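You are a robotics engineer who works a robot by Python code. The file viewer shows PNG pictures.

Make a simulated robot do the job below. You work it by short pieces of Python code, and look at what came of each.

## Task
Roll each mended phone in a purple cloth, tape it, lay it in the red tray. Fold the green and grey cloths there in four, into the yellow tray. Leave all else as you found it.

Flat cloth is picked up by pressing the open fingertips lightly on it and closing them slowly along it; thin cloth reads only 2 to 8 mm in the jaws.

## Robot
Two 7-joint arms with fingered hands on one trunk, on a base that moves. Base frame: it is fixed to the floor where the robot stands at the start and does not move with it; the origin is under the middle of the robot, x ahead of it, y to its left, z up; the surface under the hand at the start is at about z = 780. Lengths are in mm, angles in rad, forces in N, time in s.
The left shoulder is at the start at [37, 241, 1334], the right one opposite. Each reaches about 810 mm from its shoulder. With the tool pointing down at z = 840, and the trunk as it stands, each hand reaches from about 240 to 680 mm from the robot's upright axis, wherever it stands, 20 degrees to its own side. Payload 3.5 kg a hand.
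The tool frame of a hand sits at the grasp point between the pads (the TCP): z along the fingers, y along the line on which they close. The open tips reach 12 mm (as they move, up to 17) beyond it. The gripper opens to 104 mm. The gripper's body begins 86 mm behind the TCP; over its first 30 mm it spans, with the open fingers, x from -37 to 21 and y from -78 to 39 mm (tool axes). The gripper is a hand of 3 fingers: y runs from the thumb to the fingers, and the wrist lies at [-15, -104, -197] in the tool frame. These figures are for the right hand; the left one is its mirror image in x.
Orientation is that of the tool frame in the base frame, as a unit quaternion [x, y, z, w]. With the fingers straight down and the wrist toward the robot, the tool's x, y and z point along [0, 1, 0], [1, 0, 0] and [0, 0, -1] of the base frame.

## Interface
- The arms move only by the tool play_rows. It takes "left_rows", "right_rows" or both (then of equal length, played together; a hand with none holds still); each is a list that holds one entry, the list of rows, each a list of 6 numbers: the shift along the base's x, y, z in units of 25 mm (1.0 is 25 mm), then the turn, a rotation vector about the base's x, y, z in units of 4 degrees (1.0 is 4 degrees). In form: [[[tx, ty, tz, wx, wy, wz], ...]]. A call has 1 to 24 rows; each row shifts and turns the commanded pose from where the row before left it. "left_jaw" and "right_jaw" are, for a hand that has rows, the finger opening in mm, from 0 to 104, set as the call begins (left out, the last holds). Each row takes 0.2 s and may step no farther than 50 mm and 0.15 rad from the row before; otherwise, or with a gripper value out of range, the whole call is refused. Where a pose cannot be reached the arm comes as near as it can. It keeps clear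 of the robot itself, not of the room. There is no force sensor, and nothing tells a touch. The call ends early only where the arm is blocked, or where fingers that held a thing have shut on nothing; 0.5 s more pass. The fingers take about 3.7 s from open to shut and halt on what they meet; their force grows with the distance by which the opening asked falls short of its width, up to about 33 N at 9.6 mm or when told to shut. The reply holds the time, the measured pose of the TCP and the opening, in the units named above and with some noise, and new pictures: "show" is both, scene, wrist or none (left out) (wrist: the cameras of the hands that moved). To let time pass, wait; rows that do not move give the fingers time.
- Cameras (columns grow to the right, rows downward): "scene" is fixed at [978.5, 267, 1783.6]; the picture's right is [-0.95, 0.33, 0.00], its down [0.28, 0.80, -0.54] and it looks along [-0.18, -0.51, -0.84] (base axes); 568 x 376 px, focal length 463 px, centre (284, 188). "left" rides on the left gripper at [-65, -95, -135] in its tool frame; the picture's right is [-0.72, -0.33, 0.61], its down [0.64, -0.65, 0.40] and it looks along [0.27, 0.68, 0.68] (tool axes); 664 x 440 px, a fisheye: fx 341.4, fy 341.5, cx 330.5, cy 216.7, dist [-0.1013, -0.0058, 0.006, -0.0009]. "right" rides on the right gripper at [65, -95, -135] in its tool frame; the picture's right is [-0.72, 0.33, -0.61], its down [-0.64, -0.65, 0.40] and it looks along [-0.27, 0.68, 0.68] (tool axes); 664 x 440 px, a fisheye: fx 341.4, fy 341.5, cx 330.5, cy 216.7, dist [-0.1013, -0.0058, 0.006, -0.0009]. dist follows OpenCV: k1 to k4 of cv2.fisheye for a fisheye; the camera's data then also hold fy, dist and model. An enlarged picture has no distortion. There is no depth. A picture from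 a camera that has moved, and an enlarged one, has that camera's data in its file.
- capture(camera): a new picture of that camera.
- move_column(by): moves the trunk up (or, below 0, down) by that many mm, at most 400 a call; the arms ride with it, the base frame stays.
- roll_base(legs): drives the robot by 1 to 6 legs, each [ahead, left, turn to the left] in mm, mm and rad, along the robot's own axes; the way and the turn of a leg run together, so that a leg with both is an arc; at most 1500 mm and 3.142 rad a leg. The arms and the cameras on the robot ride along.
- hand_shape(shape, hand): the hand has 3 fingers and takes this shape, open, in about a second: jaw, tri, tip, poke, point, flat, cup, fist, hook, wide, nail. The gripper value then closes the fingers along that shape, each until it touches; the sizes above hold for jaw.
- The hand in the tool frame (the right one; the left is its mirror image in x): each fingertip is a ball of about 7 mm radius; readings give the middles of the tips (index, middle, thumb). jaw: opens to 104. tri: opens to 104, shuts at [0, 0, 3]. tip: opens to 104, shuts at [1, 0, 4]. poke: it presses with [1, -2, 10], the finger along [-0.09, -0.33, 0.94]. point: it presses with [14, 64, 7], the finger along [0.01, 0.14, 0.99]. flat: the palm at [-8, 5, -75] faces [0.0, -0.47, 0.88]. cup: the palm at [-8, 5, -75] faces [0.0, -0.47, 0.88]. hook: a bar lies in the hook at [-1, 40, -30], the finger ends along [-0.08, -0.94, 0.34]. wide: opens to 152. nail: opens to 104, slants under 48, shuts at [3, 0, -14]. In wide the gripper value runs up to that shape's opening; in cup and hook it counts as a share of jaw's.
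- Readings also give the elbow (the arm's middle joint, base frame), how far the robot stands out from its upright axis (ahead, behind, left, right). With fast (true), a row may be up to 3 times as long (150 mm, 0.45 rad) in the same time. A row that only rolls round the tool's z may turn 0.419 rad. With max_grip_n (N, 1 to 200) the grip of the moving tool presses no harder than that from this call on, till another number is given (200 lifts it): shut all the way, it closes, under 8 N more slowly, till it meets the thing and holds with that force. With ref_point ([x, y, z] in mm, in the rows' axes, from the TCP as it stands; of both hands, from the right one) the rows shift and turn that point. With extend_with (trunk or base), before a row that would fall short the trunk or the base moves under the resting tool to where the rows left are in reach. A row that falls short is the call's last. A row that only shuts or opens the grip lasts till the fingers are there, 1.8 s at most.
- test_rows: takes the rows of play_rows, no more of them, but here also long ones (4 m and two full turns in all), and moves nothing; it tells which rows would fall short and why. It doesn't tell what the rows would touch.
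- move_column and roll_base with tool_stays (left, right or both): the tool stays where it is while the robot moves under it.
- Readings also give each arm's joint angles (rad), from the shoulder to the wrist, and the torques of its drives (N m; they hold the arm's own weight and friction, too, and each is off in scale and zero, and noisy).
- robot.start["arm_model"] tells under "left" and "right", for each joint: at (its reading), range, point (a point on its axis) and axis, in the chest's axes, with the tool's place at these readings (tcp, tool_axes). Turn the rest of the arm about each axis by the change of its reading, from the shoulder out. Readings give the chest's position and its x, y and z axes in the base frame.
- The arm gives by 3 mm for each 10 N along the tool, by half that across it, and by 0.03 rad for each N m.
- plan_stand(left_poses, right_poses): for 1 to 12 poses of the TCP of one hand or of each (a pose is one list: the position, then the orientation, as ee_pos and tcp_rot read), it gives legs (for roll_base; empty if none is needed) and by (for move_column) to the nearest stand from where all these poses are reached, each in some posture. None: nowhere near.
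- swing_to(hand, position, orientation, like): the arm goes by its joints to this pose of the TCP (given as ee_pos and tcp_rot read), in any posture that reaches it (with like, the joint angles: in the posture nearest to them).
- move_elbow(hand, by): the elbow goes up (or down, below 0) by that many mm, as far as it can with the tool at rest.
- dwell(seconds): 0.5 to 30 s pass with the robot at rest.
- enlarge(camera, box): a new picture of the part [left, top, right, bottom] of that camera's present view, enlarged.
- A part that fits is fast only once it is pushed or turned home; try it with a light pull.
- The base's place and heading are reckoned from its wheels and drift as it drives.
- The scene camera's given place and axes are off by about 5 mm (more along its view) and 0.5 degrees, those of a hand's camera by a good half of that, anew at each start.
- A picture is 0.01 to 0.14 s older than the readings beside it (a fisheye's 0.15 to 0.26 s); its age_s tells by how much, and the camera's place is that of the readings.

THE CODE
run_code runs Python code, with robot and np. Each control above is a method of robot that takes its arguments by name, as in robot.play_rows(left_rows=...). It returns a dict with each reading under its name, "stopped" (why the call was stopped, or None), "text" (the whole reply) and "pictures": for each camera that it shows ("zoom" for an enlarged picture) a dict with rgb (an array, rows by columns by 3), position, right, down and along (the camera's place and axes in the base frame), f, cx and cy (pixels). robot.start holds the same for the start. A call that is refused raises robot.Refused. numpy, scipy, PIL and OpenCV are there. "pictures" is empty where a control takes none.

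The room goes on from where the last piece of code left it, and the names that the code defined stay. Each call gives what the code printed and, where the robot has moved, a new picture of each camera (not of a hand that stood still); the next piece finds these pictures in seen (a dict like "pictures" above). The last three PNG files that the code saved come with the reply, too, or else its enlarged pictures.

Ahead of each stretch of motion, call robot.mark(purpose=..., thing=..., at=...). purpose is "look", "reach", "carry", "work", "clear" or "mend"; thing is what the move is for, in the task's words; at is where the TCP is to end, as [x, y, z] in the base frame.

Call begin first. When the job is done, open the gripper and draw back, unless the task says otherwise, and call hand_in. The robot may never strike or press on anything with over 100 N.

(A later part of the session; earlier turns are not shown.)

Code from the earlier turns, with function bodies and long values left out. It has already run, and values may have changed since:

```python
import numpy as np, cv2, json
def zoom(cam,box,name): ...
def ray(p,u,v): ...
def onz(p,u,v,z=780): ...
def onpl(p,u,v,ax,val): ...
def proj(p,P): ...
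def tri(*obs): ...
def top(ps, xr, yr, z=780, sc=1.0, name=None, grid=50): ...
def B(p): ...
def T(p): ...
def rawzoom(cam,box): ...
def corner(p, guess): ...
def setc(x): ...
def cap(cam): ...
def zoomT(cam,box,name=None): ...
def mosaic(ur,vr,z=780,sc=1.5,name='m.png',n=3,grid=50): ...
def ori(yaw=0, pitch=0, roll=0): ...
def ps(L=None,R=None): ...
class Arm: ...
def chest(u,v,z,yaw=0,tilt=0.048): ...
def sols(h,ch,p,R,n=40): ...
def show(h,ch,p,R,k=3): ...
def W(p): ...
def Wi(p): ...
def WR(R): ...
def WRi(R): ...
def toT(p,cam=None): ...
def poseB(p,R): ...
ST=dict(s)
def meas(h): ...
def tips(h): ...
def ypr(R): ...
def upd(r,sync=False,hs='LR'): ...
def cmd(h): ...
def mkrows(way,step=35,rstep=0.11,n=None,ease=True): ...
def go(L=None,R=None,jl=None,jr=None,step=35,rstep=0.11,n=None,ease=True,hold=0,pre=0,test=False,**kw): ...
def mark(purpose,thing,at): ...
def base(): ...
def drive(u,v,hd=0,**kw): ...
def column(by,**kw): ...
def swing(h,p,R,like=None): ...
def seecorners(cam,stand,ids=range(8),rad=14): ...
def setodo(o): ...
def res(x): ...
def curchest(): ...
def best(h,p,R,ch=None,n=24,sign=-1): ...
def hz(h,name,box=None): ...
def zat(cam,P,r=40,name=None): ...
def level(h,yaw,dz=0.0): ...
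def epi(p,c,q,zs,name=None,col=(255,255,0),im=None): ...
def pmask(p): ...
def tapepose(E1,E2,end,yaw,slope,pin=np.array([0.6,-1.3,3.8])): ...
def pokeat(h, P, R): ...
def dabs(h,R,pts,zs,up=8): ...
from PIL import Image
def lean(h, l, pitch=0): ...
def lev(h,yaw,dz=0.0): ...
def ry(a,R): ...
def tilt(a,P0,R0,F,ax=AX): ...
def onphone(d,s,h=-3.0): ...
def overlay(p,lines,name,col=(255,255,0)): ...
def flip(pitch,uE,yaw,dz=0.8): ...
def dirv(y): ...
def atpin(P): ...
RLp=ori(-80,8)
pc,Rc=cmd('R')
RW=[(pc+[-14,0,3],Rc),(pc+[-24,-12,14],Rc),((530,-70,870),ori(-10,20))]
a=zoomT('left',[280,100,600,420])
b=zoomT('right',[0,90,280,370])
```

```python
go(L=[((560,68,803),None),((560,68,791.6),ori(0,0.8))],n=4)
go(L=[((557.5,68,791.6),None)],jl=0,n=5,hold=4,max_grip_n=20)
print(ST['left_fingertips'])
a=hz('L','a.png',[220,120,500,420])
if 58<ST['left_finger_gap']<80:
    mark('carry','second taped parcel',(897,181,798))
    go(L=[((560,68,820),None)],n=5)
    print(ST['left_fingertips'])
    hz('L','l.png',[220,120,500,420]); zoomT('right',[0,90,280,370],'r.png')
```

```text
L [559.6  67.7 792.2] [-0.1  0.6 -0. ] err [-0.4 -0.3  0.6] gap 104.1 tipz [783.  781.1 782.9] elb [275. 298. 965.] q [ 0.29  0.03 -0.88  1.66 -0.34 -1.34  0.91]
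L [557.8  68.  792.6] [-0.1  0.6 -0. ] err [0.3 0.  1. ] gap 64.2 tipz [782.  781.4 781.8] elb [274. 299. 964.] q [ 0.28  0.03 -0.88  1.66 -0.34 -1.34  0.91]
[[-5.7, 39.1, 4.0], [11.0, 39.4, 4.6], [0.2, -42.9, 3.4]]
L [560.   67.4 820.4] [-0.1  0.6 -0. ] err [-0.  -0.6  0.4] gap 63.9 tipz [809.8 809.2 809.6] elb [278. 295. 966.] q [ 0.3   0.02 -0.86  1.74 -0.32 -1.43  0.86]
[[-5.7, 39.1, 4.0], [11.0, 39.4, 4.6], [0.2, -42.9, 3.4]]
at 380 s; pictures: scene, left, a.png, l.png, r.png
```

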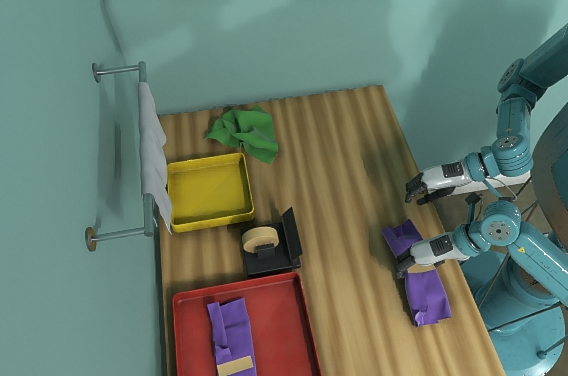

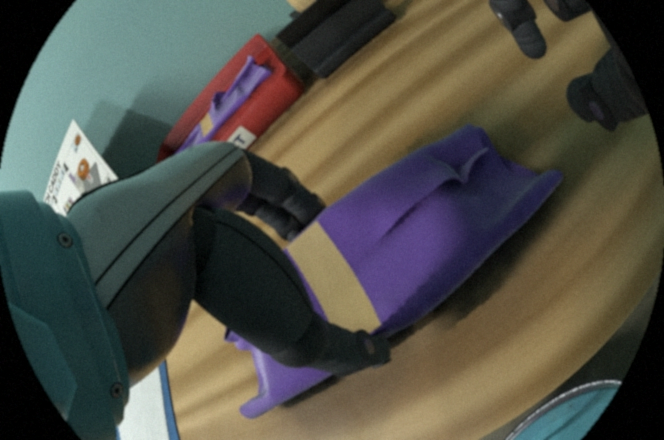

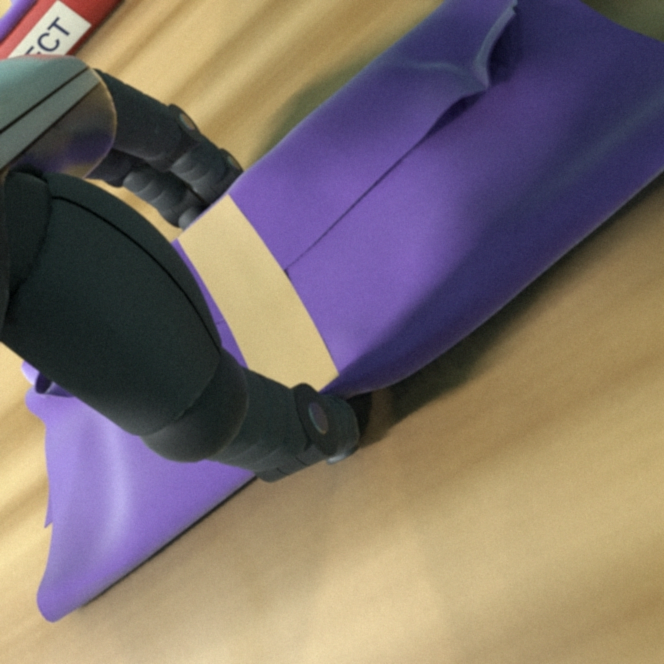

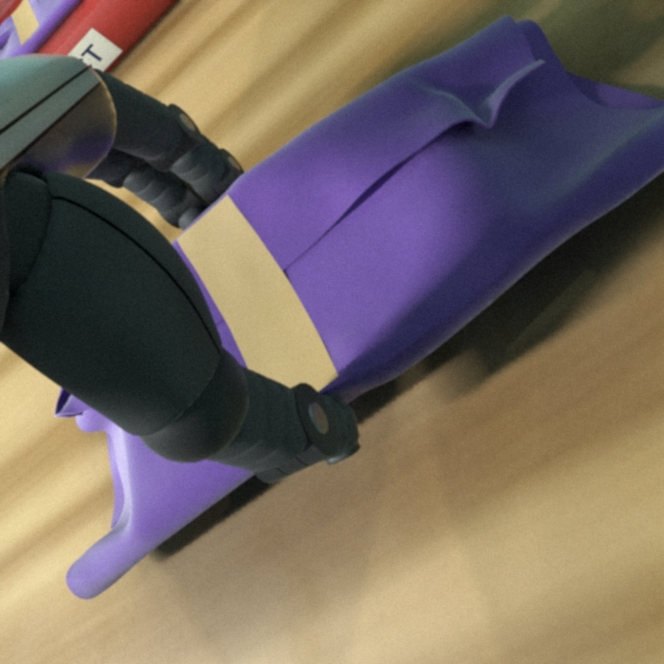

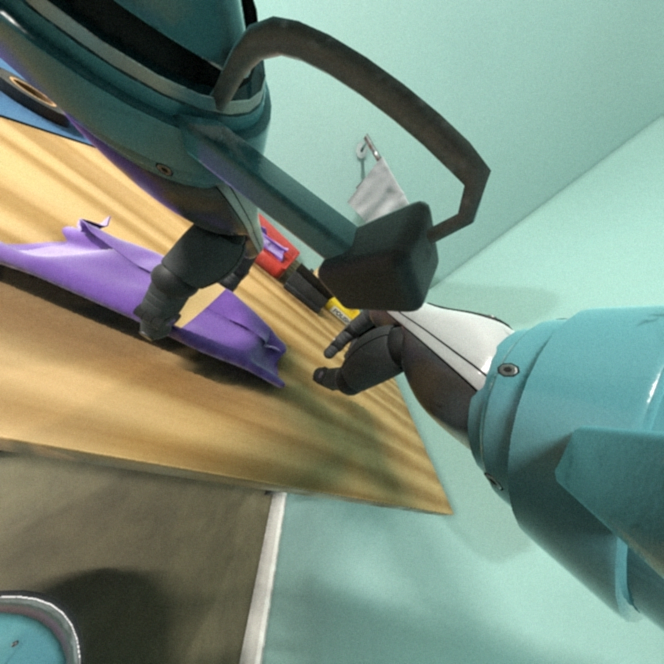

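```python
LW=[((600,95,865),None),((745,178,885),ori(0,2))]
RW=[((570,-120,885),ori(-15,10)),((700,-230,890),ori(-30,2))]
if go(L=LW,R=RW,test=True):
    go(L=LW,R=RW,step=30)
    column(-146,tool_stays='both')
    print(go(L=[((870,181,885),ori(0,2)),((897,181,850),None),((897,181,797),None)],test=True))
    pl=cap('left'); top([pl],(800,1120),(0,360),790,2.5,'t.png',20)
    zoomT('right',[150,0,470,280],'r.png')
```

```text
9 rows: every row is in reach
L [744.8 178.1 886.2] [-0.1  2.  -0.1] err [-0.2  0.1  1.2] gap 63.9 tipz [876.6 877.  874.3] elb [ 402.  344. 1036.] q [ 0.76  0.17 -0.68  1.37  0.13 -1.26  0.64]
R [ 699.5 -230.   891.2] [-30.4   1.8  -0.1] err [-0.5 -0.   1.2] gap 15.9 tipz [881.3 931.3 881.1] elb [ 343. -285. 1019.] q [ 0.54  0.43 -0.41  1.66  0.04 -1.48  0.89]
L [744.9 178.  885.8] [-0.1  2.  -0.1] err [0. 0. 0.] gap 63.9 tipz [876.2 876.6 873.9] elb [470. 352. 916.] q [ 1.    0.19 -0.59  1.78  0.22 -1.75  0.62]
R [ 699.6 -229.8  891.4] [-30.2   2.   -0.1] err [0. 0. 0.] gap 15.9 tipz [881.5 931.5 881.2] elb [ 418. -304.  904.] q [ 0.82  0.49 -0.31  2.03  0.17 -1.97  0.81]
chest [ 223.   70. 1115.] [0.9678, -0.1367, -0.2116] [-208.0, 546.0]
8 rows: every row is in reach
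True
at 386 s; pictures: scene, right, left, t.png, r.png
```

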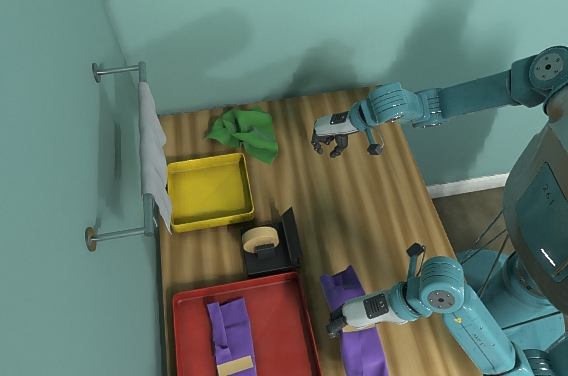

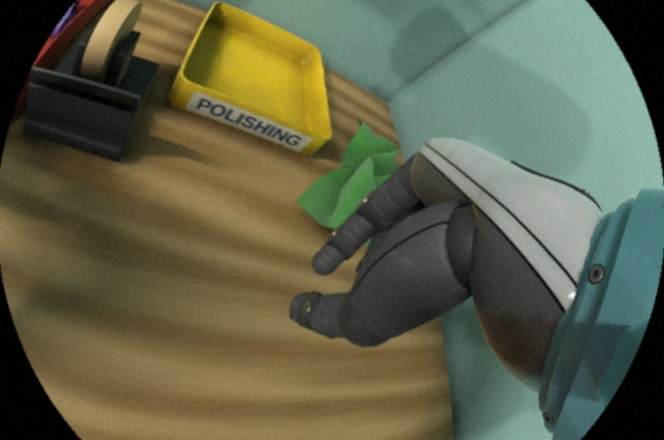

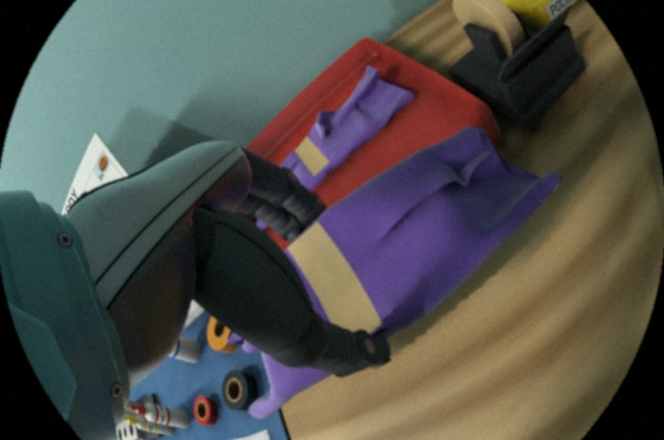

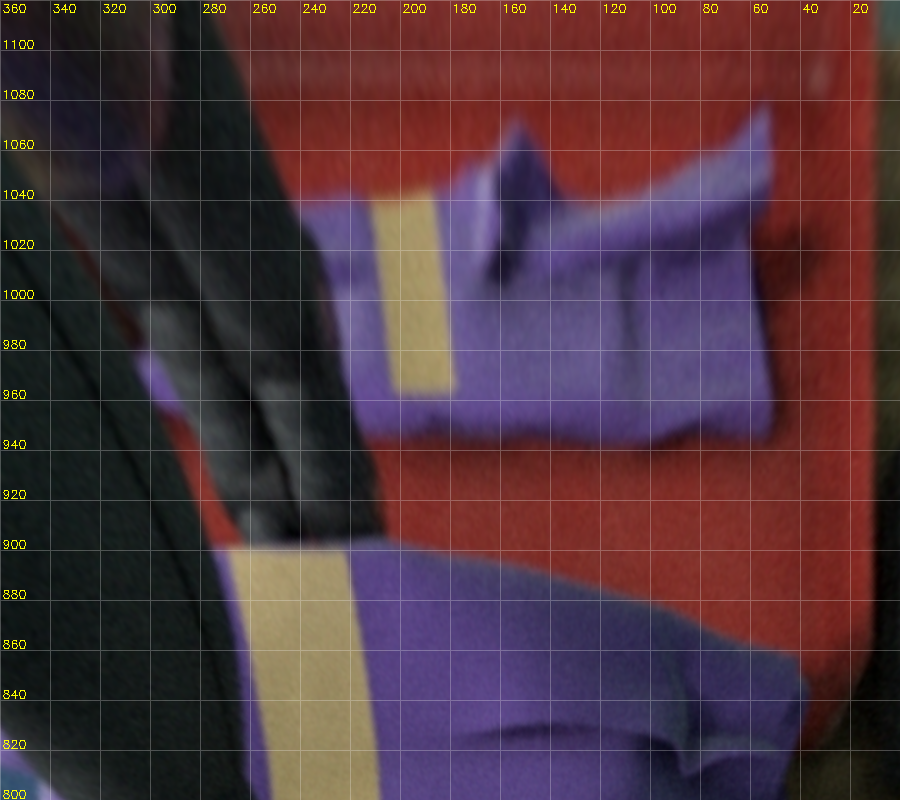

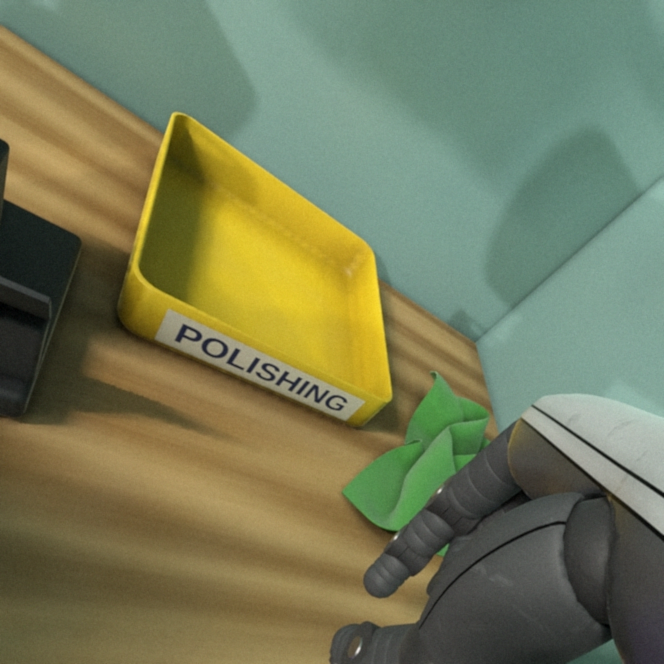

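```python
go(L=[((860,181,884),ori(0,1.5)),((894,181,855),ori(0,1)),((896,181,822),ori(0,0.8))],step=30)
go(L=[((896,181,795.5),None)],n=4)
print(ST['left_joint torques'])
zoomT('left',[220,60,600,440],'l.png'); zat('scene',(930,150,790),130,'z.png')
```

```text
L [896.1 181.4 821.7] [0.  0.8 0.2] err [ 0.1  0.4 -0.3] gap 63.9 tipz [811.2 811.8 810.7] elb [ 526.  293. 1006.] q [ 1.36  0.   -0.68  0.68  0.34 -1.1   0.46]
L [895.8 181.2 796.5] [-0.1  0.8  0.2] err [-0.2  0.2  1. ] gap 63.9 tipz [786.  786.6 785.5] elb [ 524.  287. 1001.] q [ 1.34 -0.02 -0.69  0.61  0.32 -1.02  0.46]
[13.01, -2.12, 3.05, 2.79, -0.18, 0.47, -0.05]
at 389 s; pictures: scene, left, l.png, z.png
```

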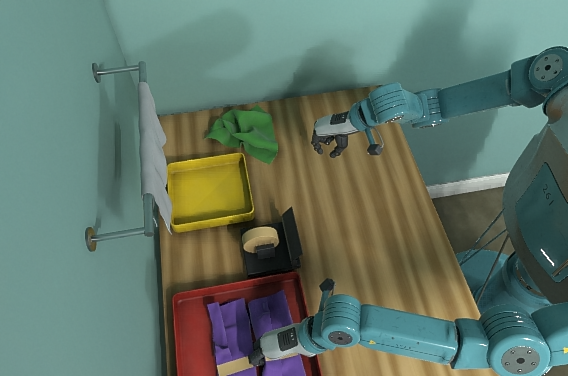

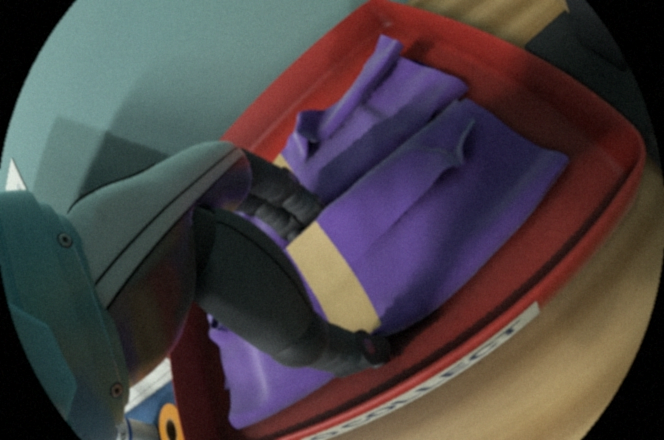

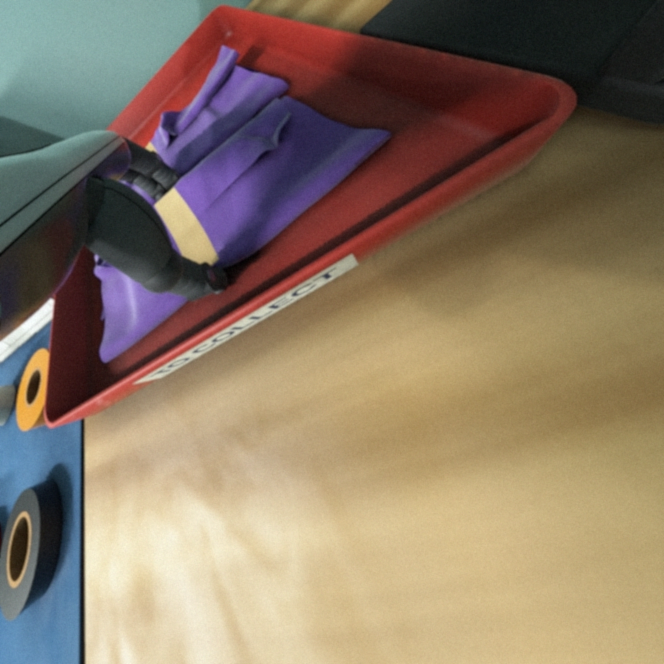

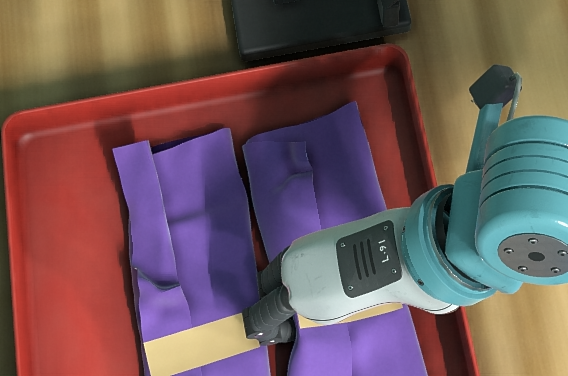

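```python
mark('clear','second taped parcel',(760,230,910))
go(L=[((896,181,797),None)],jl=85,n=1,hold=3)
go(L=[((896,181,830),None),((870,190,880),None),((770,225,915),ori(-25,3))],step=28)
zat('scene',(930,150,790),130,'z.png'); zoomT('left',[140,0,480,300],'l.png')
zg=zat('scene',(890,-410,790),115,'g.png')
```

```text
L [895.8 181.1 796.4] [0.  0.8 0.2] err [-0.2  0.1 -0.6] gap 87.3 tipz [785.8 785.6 786. ] elb [ 524.  287. 1001.] q [ 1.34 -0.02 -0.69  0.61  0.32 -1.02  0.46]
L [769.3 224.9 915.1] [-24.8   3.1  -0. ] err [-0.7 -0.1  0.1] gap 86.7 tipz [906.5 906.4 902.6] elb [478. 422. 954.] q [ 1.12  0.42 -0.55  1.68  0.72 -1.53  0.22]
at 393 s; pictures: scene, left, z.png, l.png, g.png
```

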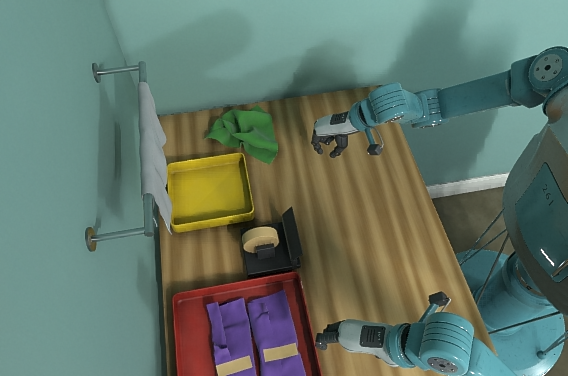

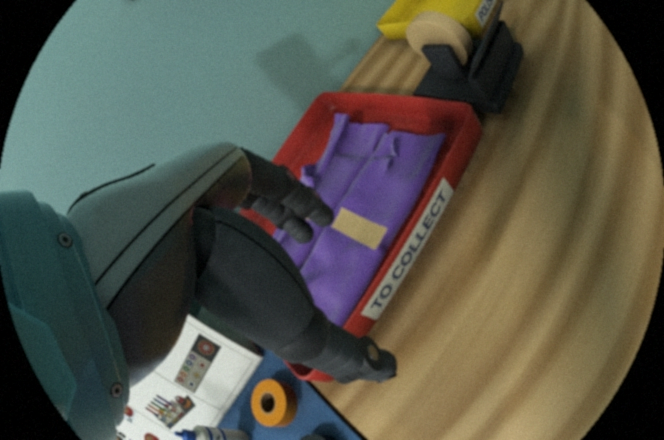

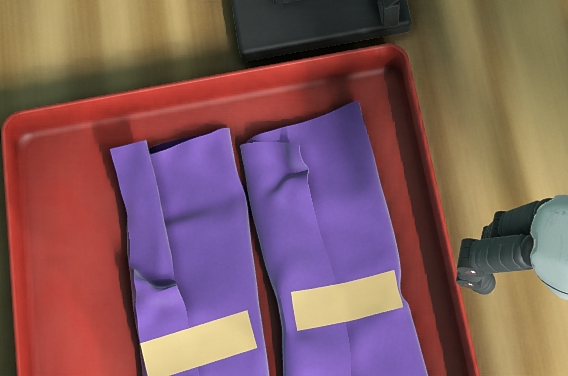

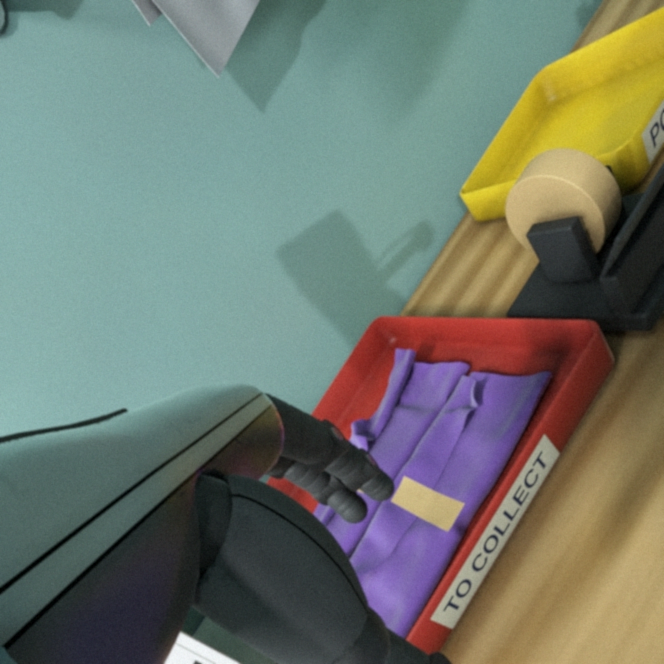

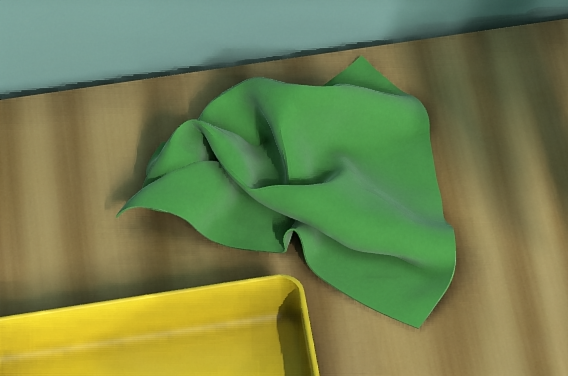

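```python
b=zoomT('right',[285,150,385,250],'r.png'); z=zat('scene',(835,-320,790),45,'z.png')
top([zg],(760,1020),(-540,-270),785,3,'t.png',20)
```

```text
at 393 s; pictures: r.png, z.png, t.png
```

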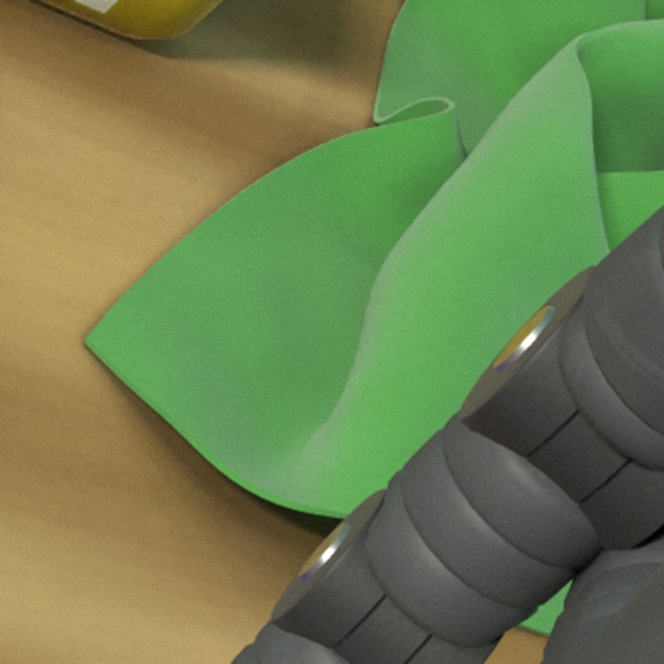

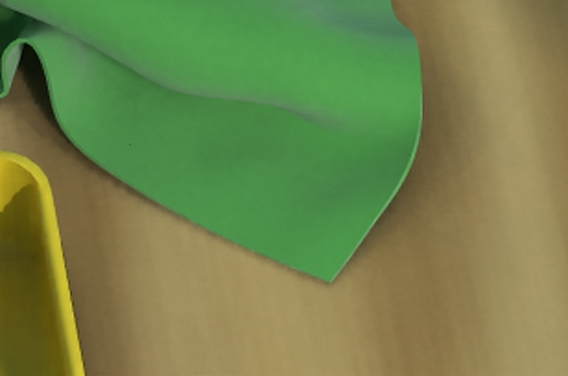

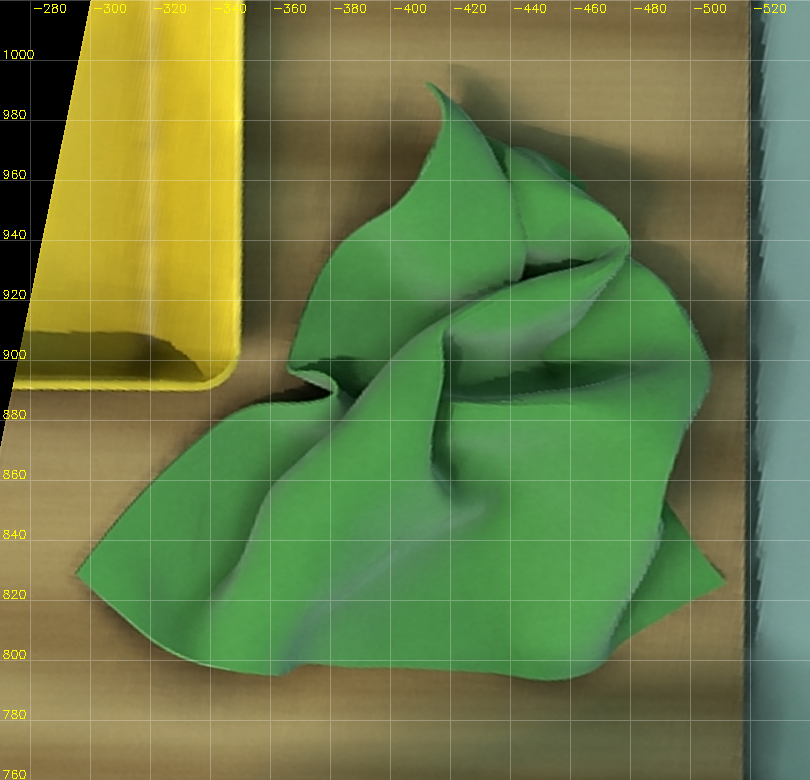

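```python
print(tri((b,85,342),(z,331,282)),tri((b,375,123),(z,2,97)))
mark('reach','green cloth',(838,-326,791))
upd(robot.hand_shape(shape='jaw',hand='right'),hs='R')
yaw=-68; C=np.array([829,-297,0.]); pG=C+7*dirv(-85)+24.5*dirv(yaw)+[1,0.6,790]
RW=[((790,-300,870),ori(-55,1)),(pG+[0,0,40],ori(yaw,1)),(pG+[0,0,25],ori(yaw,1))]
if go(R=RW+[(pG,None),(pG+9*dirv(yaw),None)],test=True):
    go(R=RW,jr=34,hold=5)
    b=zoomT('right',[190,190,390,390],'r.png'); top([b],(790,880),(-370,-270),783,7,'t.png',10); print(tips('R').round(1))
```

```text
(array([ 828.3, -297.7,  780.8]), [0.3, 0.3]) (array([ 897.4, -367.4,  781.7]), [0.5, 0.5])
R [ 699.5 -229.9  890.8] [-30.2   2.   -0.1] err [-0.1 -0.  -0.6] gap 93.6 tipz [882.5 881.1 879.2] elb [ 419. -304.  903.] q [ 0.82  0.49 -0.31  2.03  0.17 -1.97  0.81]
9 rows: every row is in reach
R [ 839.6 -325.9  814.7] [-68.1   1.   -0. ] err [-0.1  0.2 -0.3] gap 35.4 tipz [803.6 803.6 803.6] elb [ 508. -239.  979.] q [ 1.24  0.26 -0.36  0.82 -0.18 -1.54  1.2 ]
[[ 853.9 -346.3  810.6]
 [ 838.7 -351.9  810.6]
 [ 829.3 -302.9  810.6]]
at 396 s; pictures: scene, right, r.png, t.png
```

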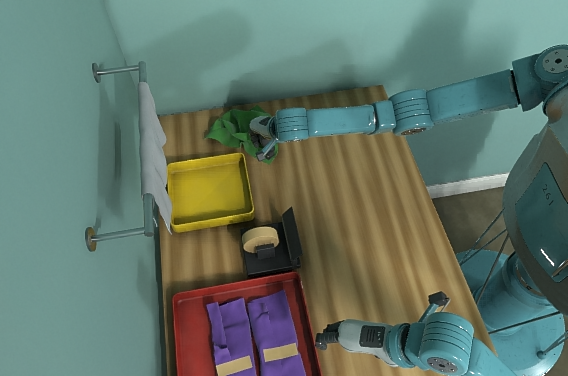

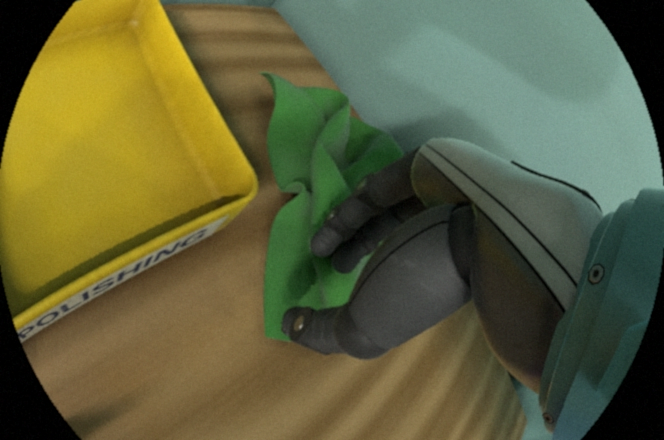

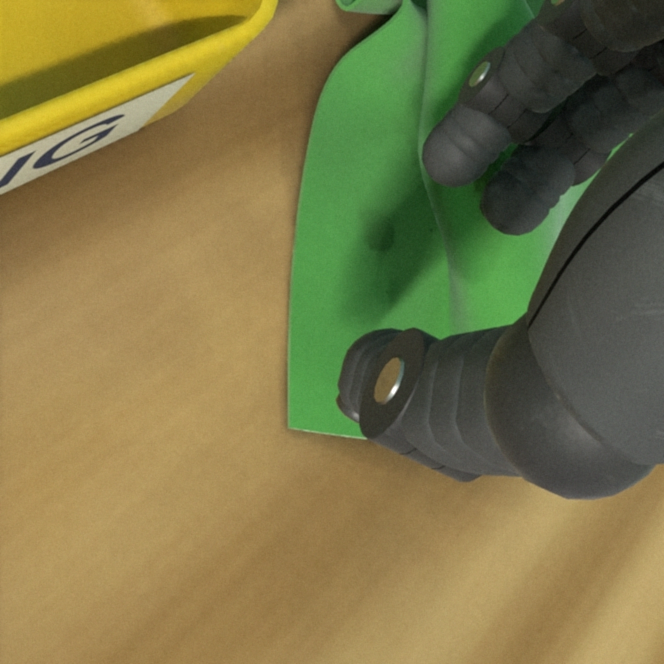

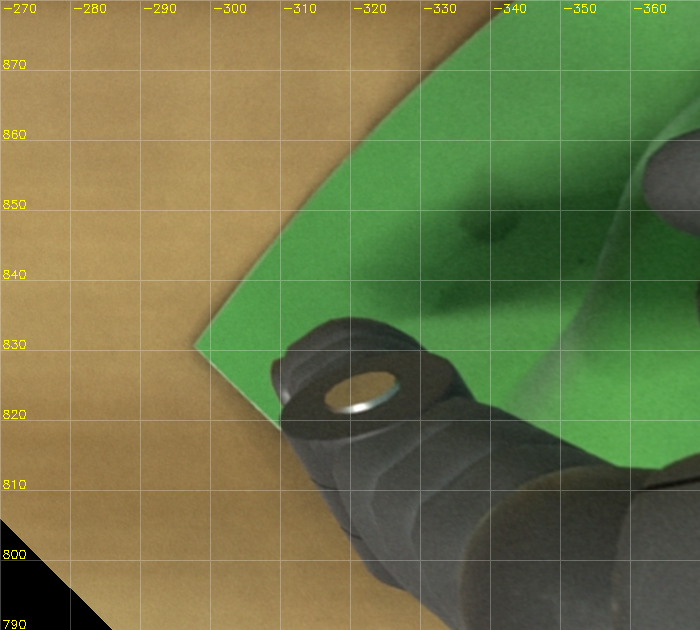

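```python
pG=pG+[1.3,-1.5,0]
go(R=[(pG,level('R',yaw,0.3))],n=4)
go(R=[(pG+8*dirv(yaw),None)],jr=0,n=7,ease=False,hold=3,max_grip_n=15)
print(ST['right_fingertips'])
hz('R','a.png',[210,180,410,380])
mark('carry','green cloth',(560,-60,1120))
go(R=[(pG+[-4,0,45],None)],n=4)
print(ST['right_fingertips'])
hz('R','r.png',[170,160,430,420]); zat('scene',(860,-370,800),115,'z.png')
```

```text
R [ 841.5 -327.8  792.9] [-67.9   1.5   0. ] err [ 0.4 -0.2  2.9] gap 35.7 tipz [782.  782.  781.6] elb [ 507. -235.  977.] q [ 1.23  0.25 -0.36  0.74 -0.19 -1.47  1.23]
R [ 845.4 -334.7  793. ] [-67.9   1.4   0.2] err [1.4 0.3 3. ] gap 0.0 tipz [783.4 782.8 784.2] elb [ 510. -235.  983.] q [ 1.25  0.25 -0.36  0.69 -0.19 -1.44  1.22]
[[5.1, 0.6, 2.6], [-12.4, -0.6, 3.1], [-2.3, -6.0, 1.6]]
R [ 837.5 -327.8  834.4] [-68.1   1.3  -0. ] err [ 0.4 -0.2 -0.6] gap 0.0 tipz [823.3 824.3 824.7] elb [ 507. -242.  981.] q [ 1.24  0.27 -0.35  0.88 -0.18 -1.6   1.17]
[[6.4, 2.5, 4.2], [-11.0, 1.5, 3.1], [-0.9, -3.8, 2.6]]
at 401 s; pictures: scene, right, a.png, r.png, z.png
```

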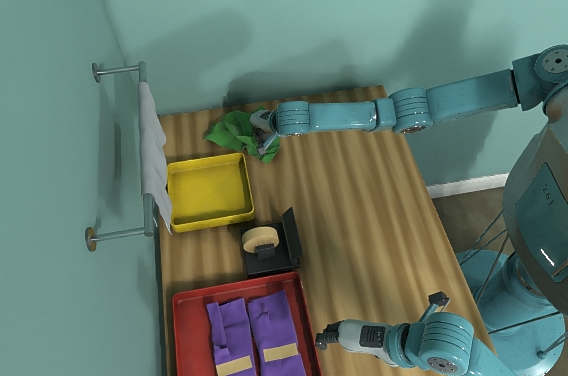

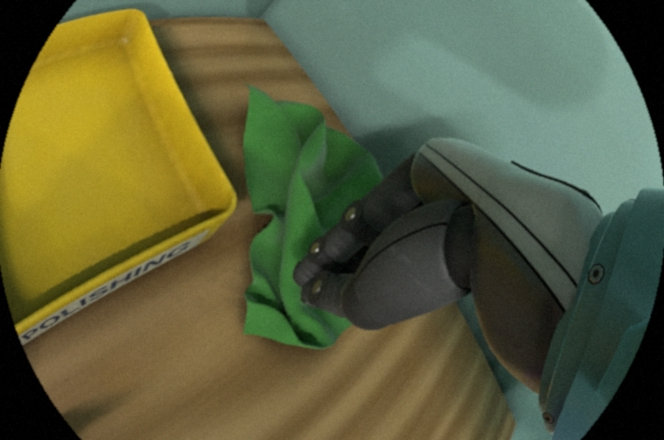

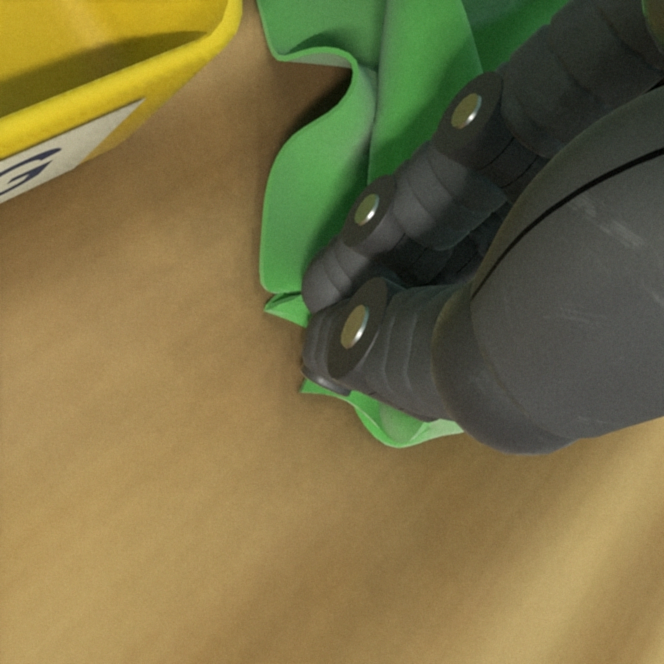

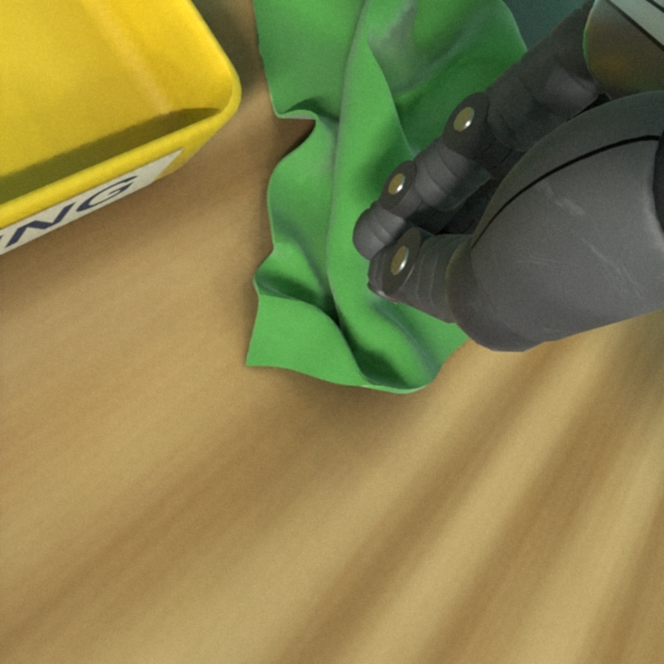

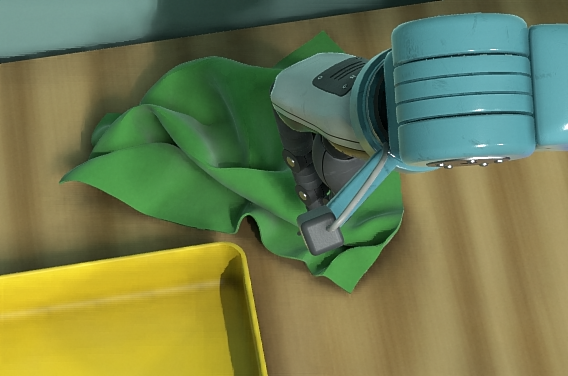

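```python
b=zoomT('right',[225,250,345,370],'r.png'); z=zat('scene',(835,-325,790),42,'z.png')
top([b],(780,890),(-380,-280),782,7,'t.png',10)
```

```text
at 401 s; pictures: r.png, z.png, t.png
```

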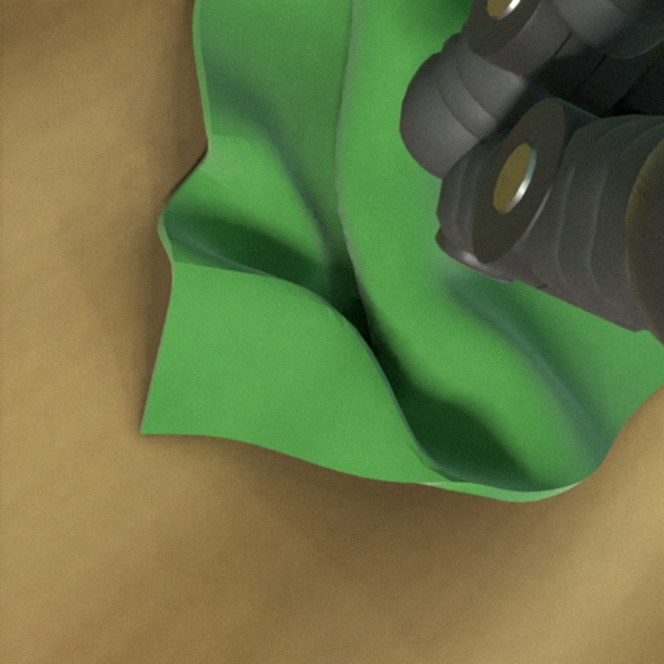

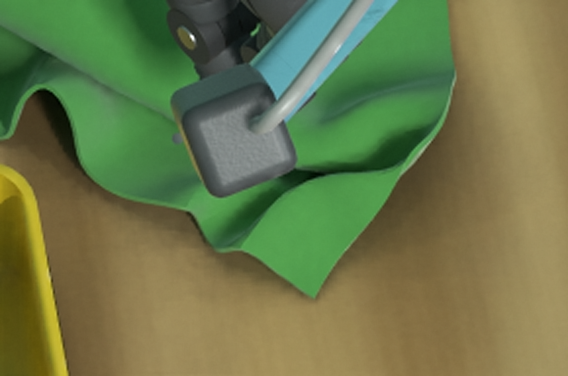

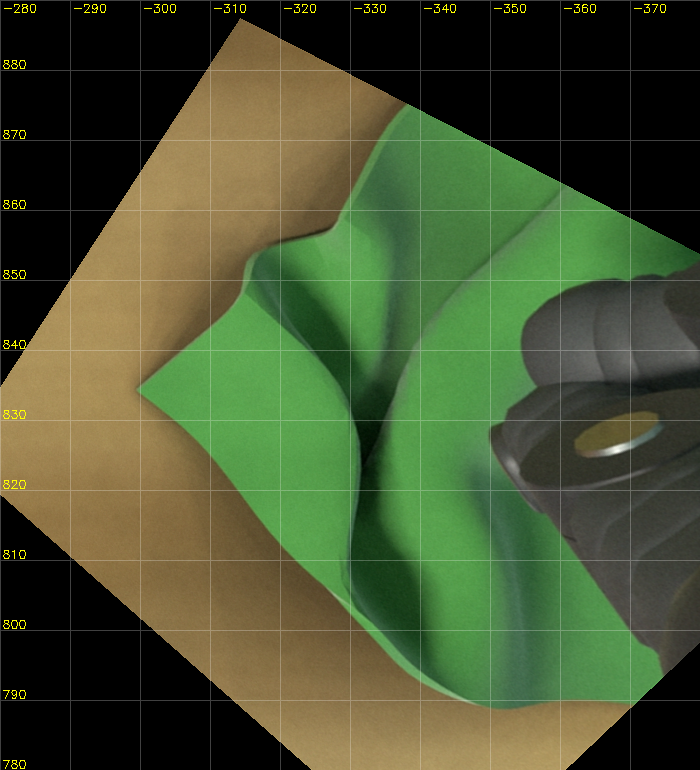

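```python
mark('mend','green cloth',(843,-337,791))
yaw=-72; pG=np.array([832.,-307,790.3])+32*dirv(yaw)
go(R=[(pG+[0,0,26],ori(yaw,1))],jr=50,n=3,hold=8)
go(R=[(pG,level('R',yaw,0.3))],n=4)
go(R=[(pG+[0,0,0.7],None)],jr=0,n=9,ease=False,hold=3,max_grip_n=15)
print(ST['right_fingertips'])
hz('R','a.png',[210,180,410,380])
mark('carry','green cloth',(560,-60,1120))
go(R=[(pG+[-8,4,45],None)],n=4)
print(ST['right_fingertips'])
hz('R','r.png',[170,160,430,420]); zat('scene',(860,-370,800),115,'z.png')
```

```text
R [ 841.5 -337.2  816.5] [-71.7   1.2   0. ] err [-0.3  0.2  0.2] gap 50.1 tipz [805.8 806.2 805.7] elb [ 514. -235.  992.] q [ 1.28  0.25 -0.35  0.72 -0.21 -1.52  1.24]
R [ 842.3 -337.5  793. ] [-71.7   1.3   0.1] err [ 0.4 -0.1  2.7] gap 50.4 tipz [782.7 782.8 782.2] elb [ 514. -231.  990.] q [ 1.28  0.23 -0.35  0.64 -0.22 -1.45  1.27]
R [ 842.4 -337.6  794.1] [-71.7   1.3   0.1] err [ 0.5 -0.2  3.1] gap 0.0 tipz [784.3 782.5 783. ] elb [ 514. -231.  990.] q [ 1.28  0.24 -0.35  0.64 -0.22 -1.45  1.27]
[[11.4, -0.7, 2.8], [-11.6, 2.2, 4.6], [-1.2, -13.9, 3.8]]
R [ 833.8 -333.1  835.8] [-71.7   1.2   0. ] err [-0.1  0.4  0.5] gap 0.0 tipz [825.8 824.2 824.7] elb [ 510. -240.  984.] q [ 1.25  0.26 -0.33  0.85 -0.21 -1.62  1.21]
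[[10.4, -0.7, 3.0], [-11.6, 2.2, 4.6], [-1.2, -13.9, 3.8]]
at 411 s; pictures: scene, right, a.png, r.png, z.png
```

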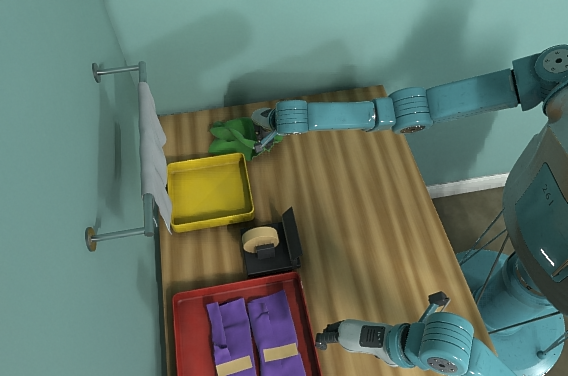

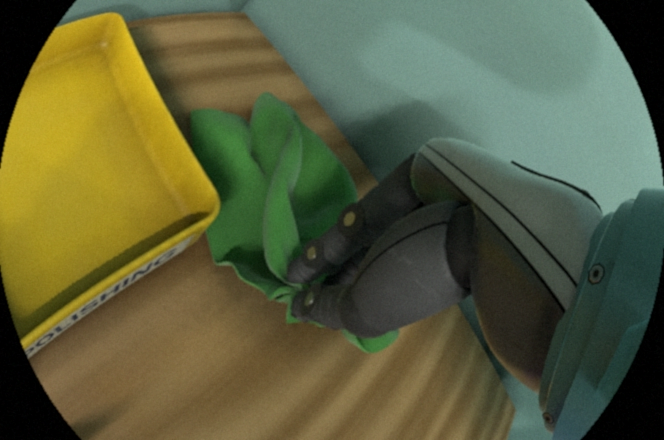

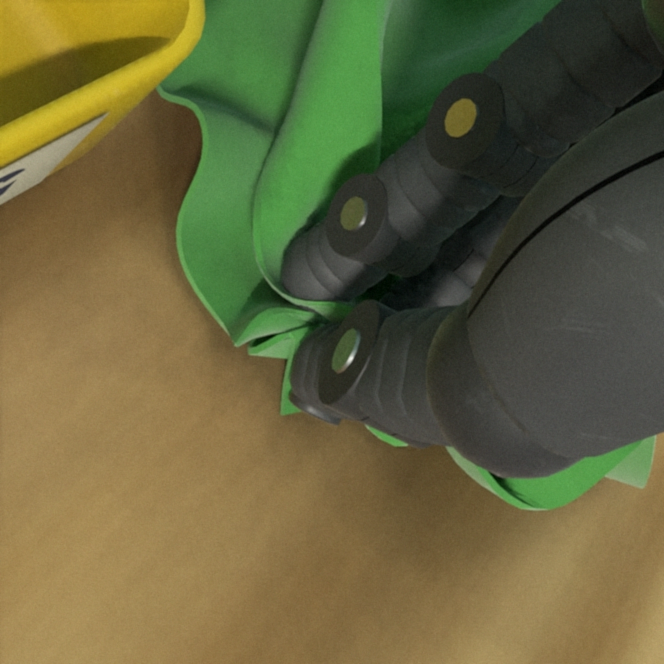

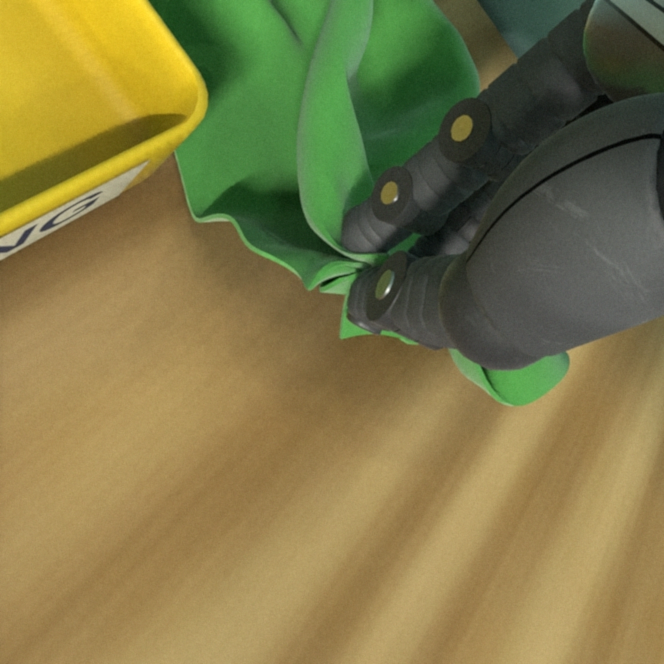

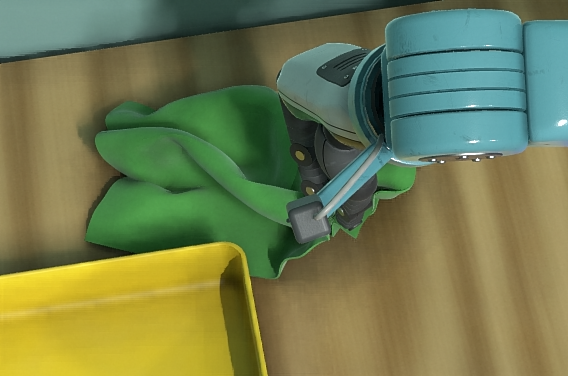

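```python
RW=[((770,-318,870),ori(-55,3)),((670,-220,930),ori(-10,15))]
LW=[((720,250,925),ori(-40,10)),((640,280,930),ori(-60,25))]
if go(L=LW,R=RW,test=True):
    go(L=LW,R=RW,jl=36,step=30)
    column(140)
    RW=[((625,-90,1110),ori(15,32)),((610,0,1125),ori(35,45))]
    if go(R=RW,test=True):
        go(R=RW,step=28)
        time_=robot.dwell(seconds=0.8); upd(time_,hs='R'); print(ST['right_fingertips'])
        zat('scene',(610,0,970),150,'z.png'); Image.fromarray(np.vstack([cap('left')['rgb'],cap('right')['rgb']])).save('h.png')
```

```text
12 rows: every row is in reach
L [639.9 280.1 929.9] [-60.   24.8   0. ] err [-0.1  0.1 -0.1] gap 34.8 tipz [929.4 929.8 909.9] elb [342. 520. 914.] q [ 0.55  0.77 -0.03  2.05  1.53 -1.26 -0.51]
R [ 669.6 -220.   930.4] [-10.1  15.1   0. ] err [-0.4 -0.   0.4] gap 0.0 tipz [920.3 920.4 916.2] elb [ 371. -350.  902.] q [ 0.65  0.66 -0.2   2.35  0.35 -1.75  0.67]
L [ 640.3  279.7 1068.6] [-59.9  24.9  -0.3] err [0. 0. 0.] gap 34.8 tipz [1068.2 1068.4 1048.6] elb [ 328.  524. 1078.] q [ 0.6   0.8  -0.22  1.87  1.57 -1.18 -0.57]
R [ 670.6 -220.1 1068.5] [-10.1  14.8   0.1] err [0. 0. 0.] gap 0.0 tipz [1058.4 1058.5 1054.3] elb [ 353. -317. 1035.] q [ 0.6   0.53 -0.19  2.17  0.27 -1.7   0.53]
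chest [ 180.   70. 1253.] [0.9859, -0.1392, -0.093] [-348.0, 406.0]
11 rows: every row is in reach
R [ 609.4   -0.  1127.3] [34.9 45.4 -0.3] err [-0.6 -0.   2.3] gap 0.0 tipz [1117.7 1119.  1108.9] elb [ 314. -291.  999.] q [ 0.42  0.45 -0.41  2.44  0.4  -1.02  0.3 ]
R [ 609.6   -0.4 1127. ] [34.9 45.3 -0.2] err [-0.4 -0.4  2. ] gap 0.0 tipz [1117.4 1118.7 1108.6] elb [ 314. -291.  999.] q [ 0.42  0.45 -0.41  2.44  0.4  -1.02  0.3 ]
[[10.4, -0.7, 3.0], [-12.0, 1.9, 3.8], [-0.2, -12.1, 4.0]]
at 420 s; pictures: scene, right, left, z.png, h.png
```

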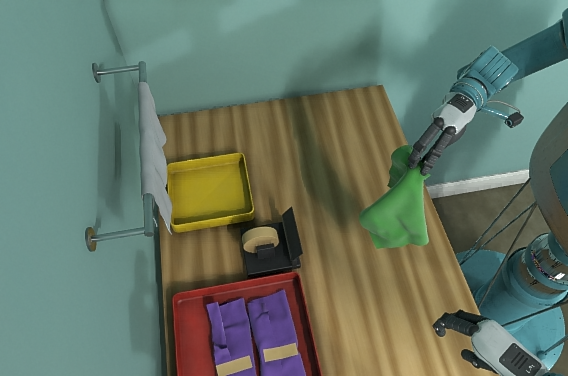

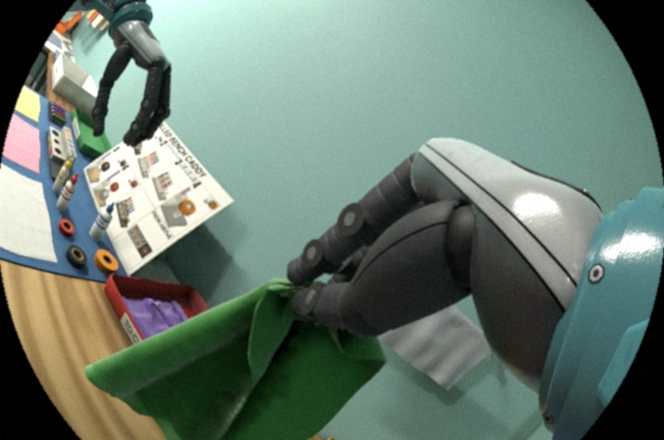

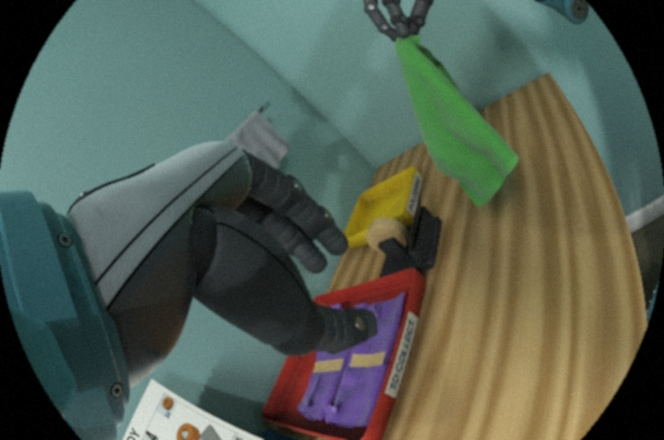

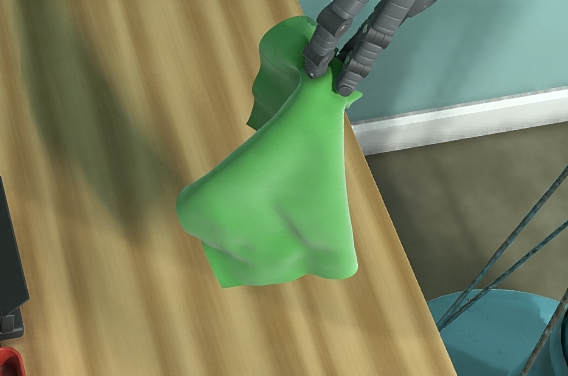

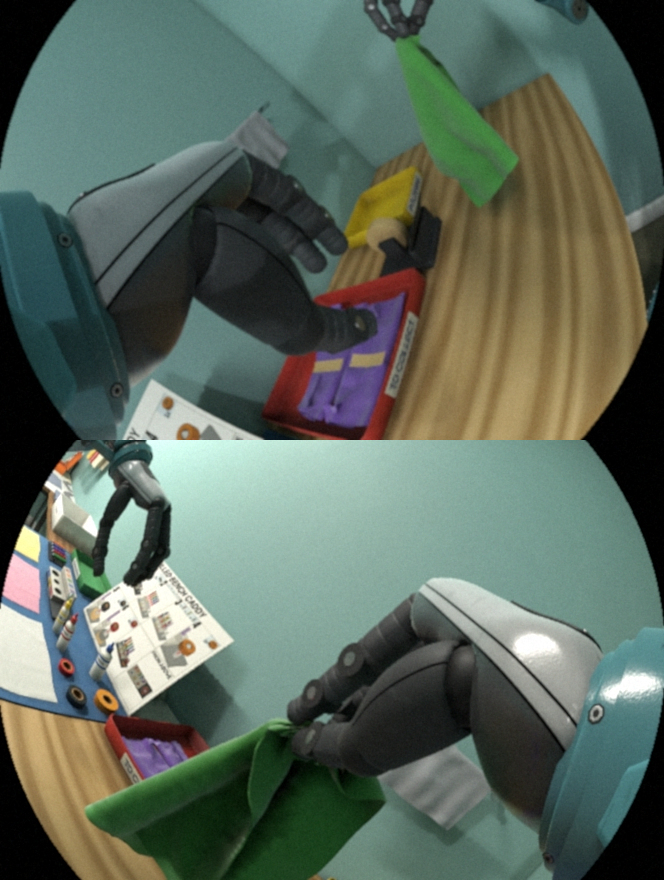

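```python
a=zoomT('left',[370,30,560,220],'l.png'); b=zoomT('right',[60,260,240,440],'r.png'); z=zoomT('scene',[335,135,515,255],'z.png')
print(a['position'],b['position'],z['position'])
```

```text
[ 511.8789  372.8051 1153.5198] [ 442.0049  -39.1507 1154.2642] [ 931.1065  407.279  1781.862 ]
at 420 s; pictures: l.png, r.png, z.png
```

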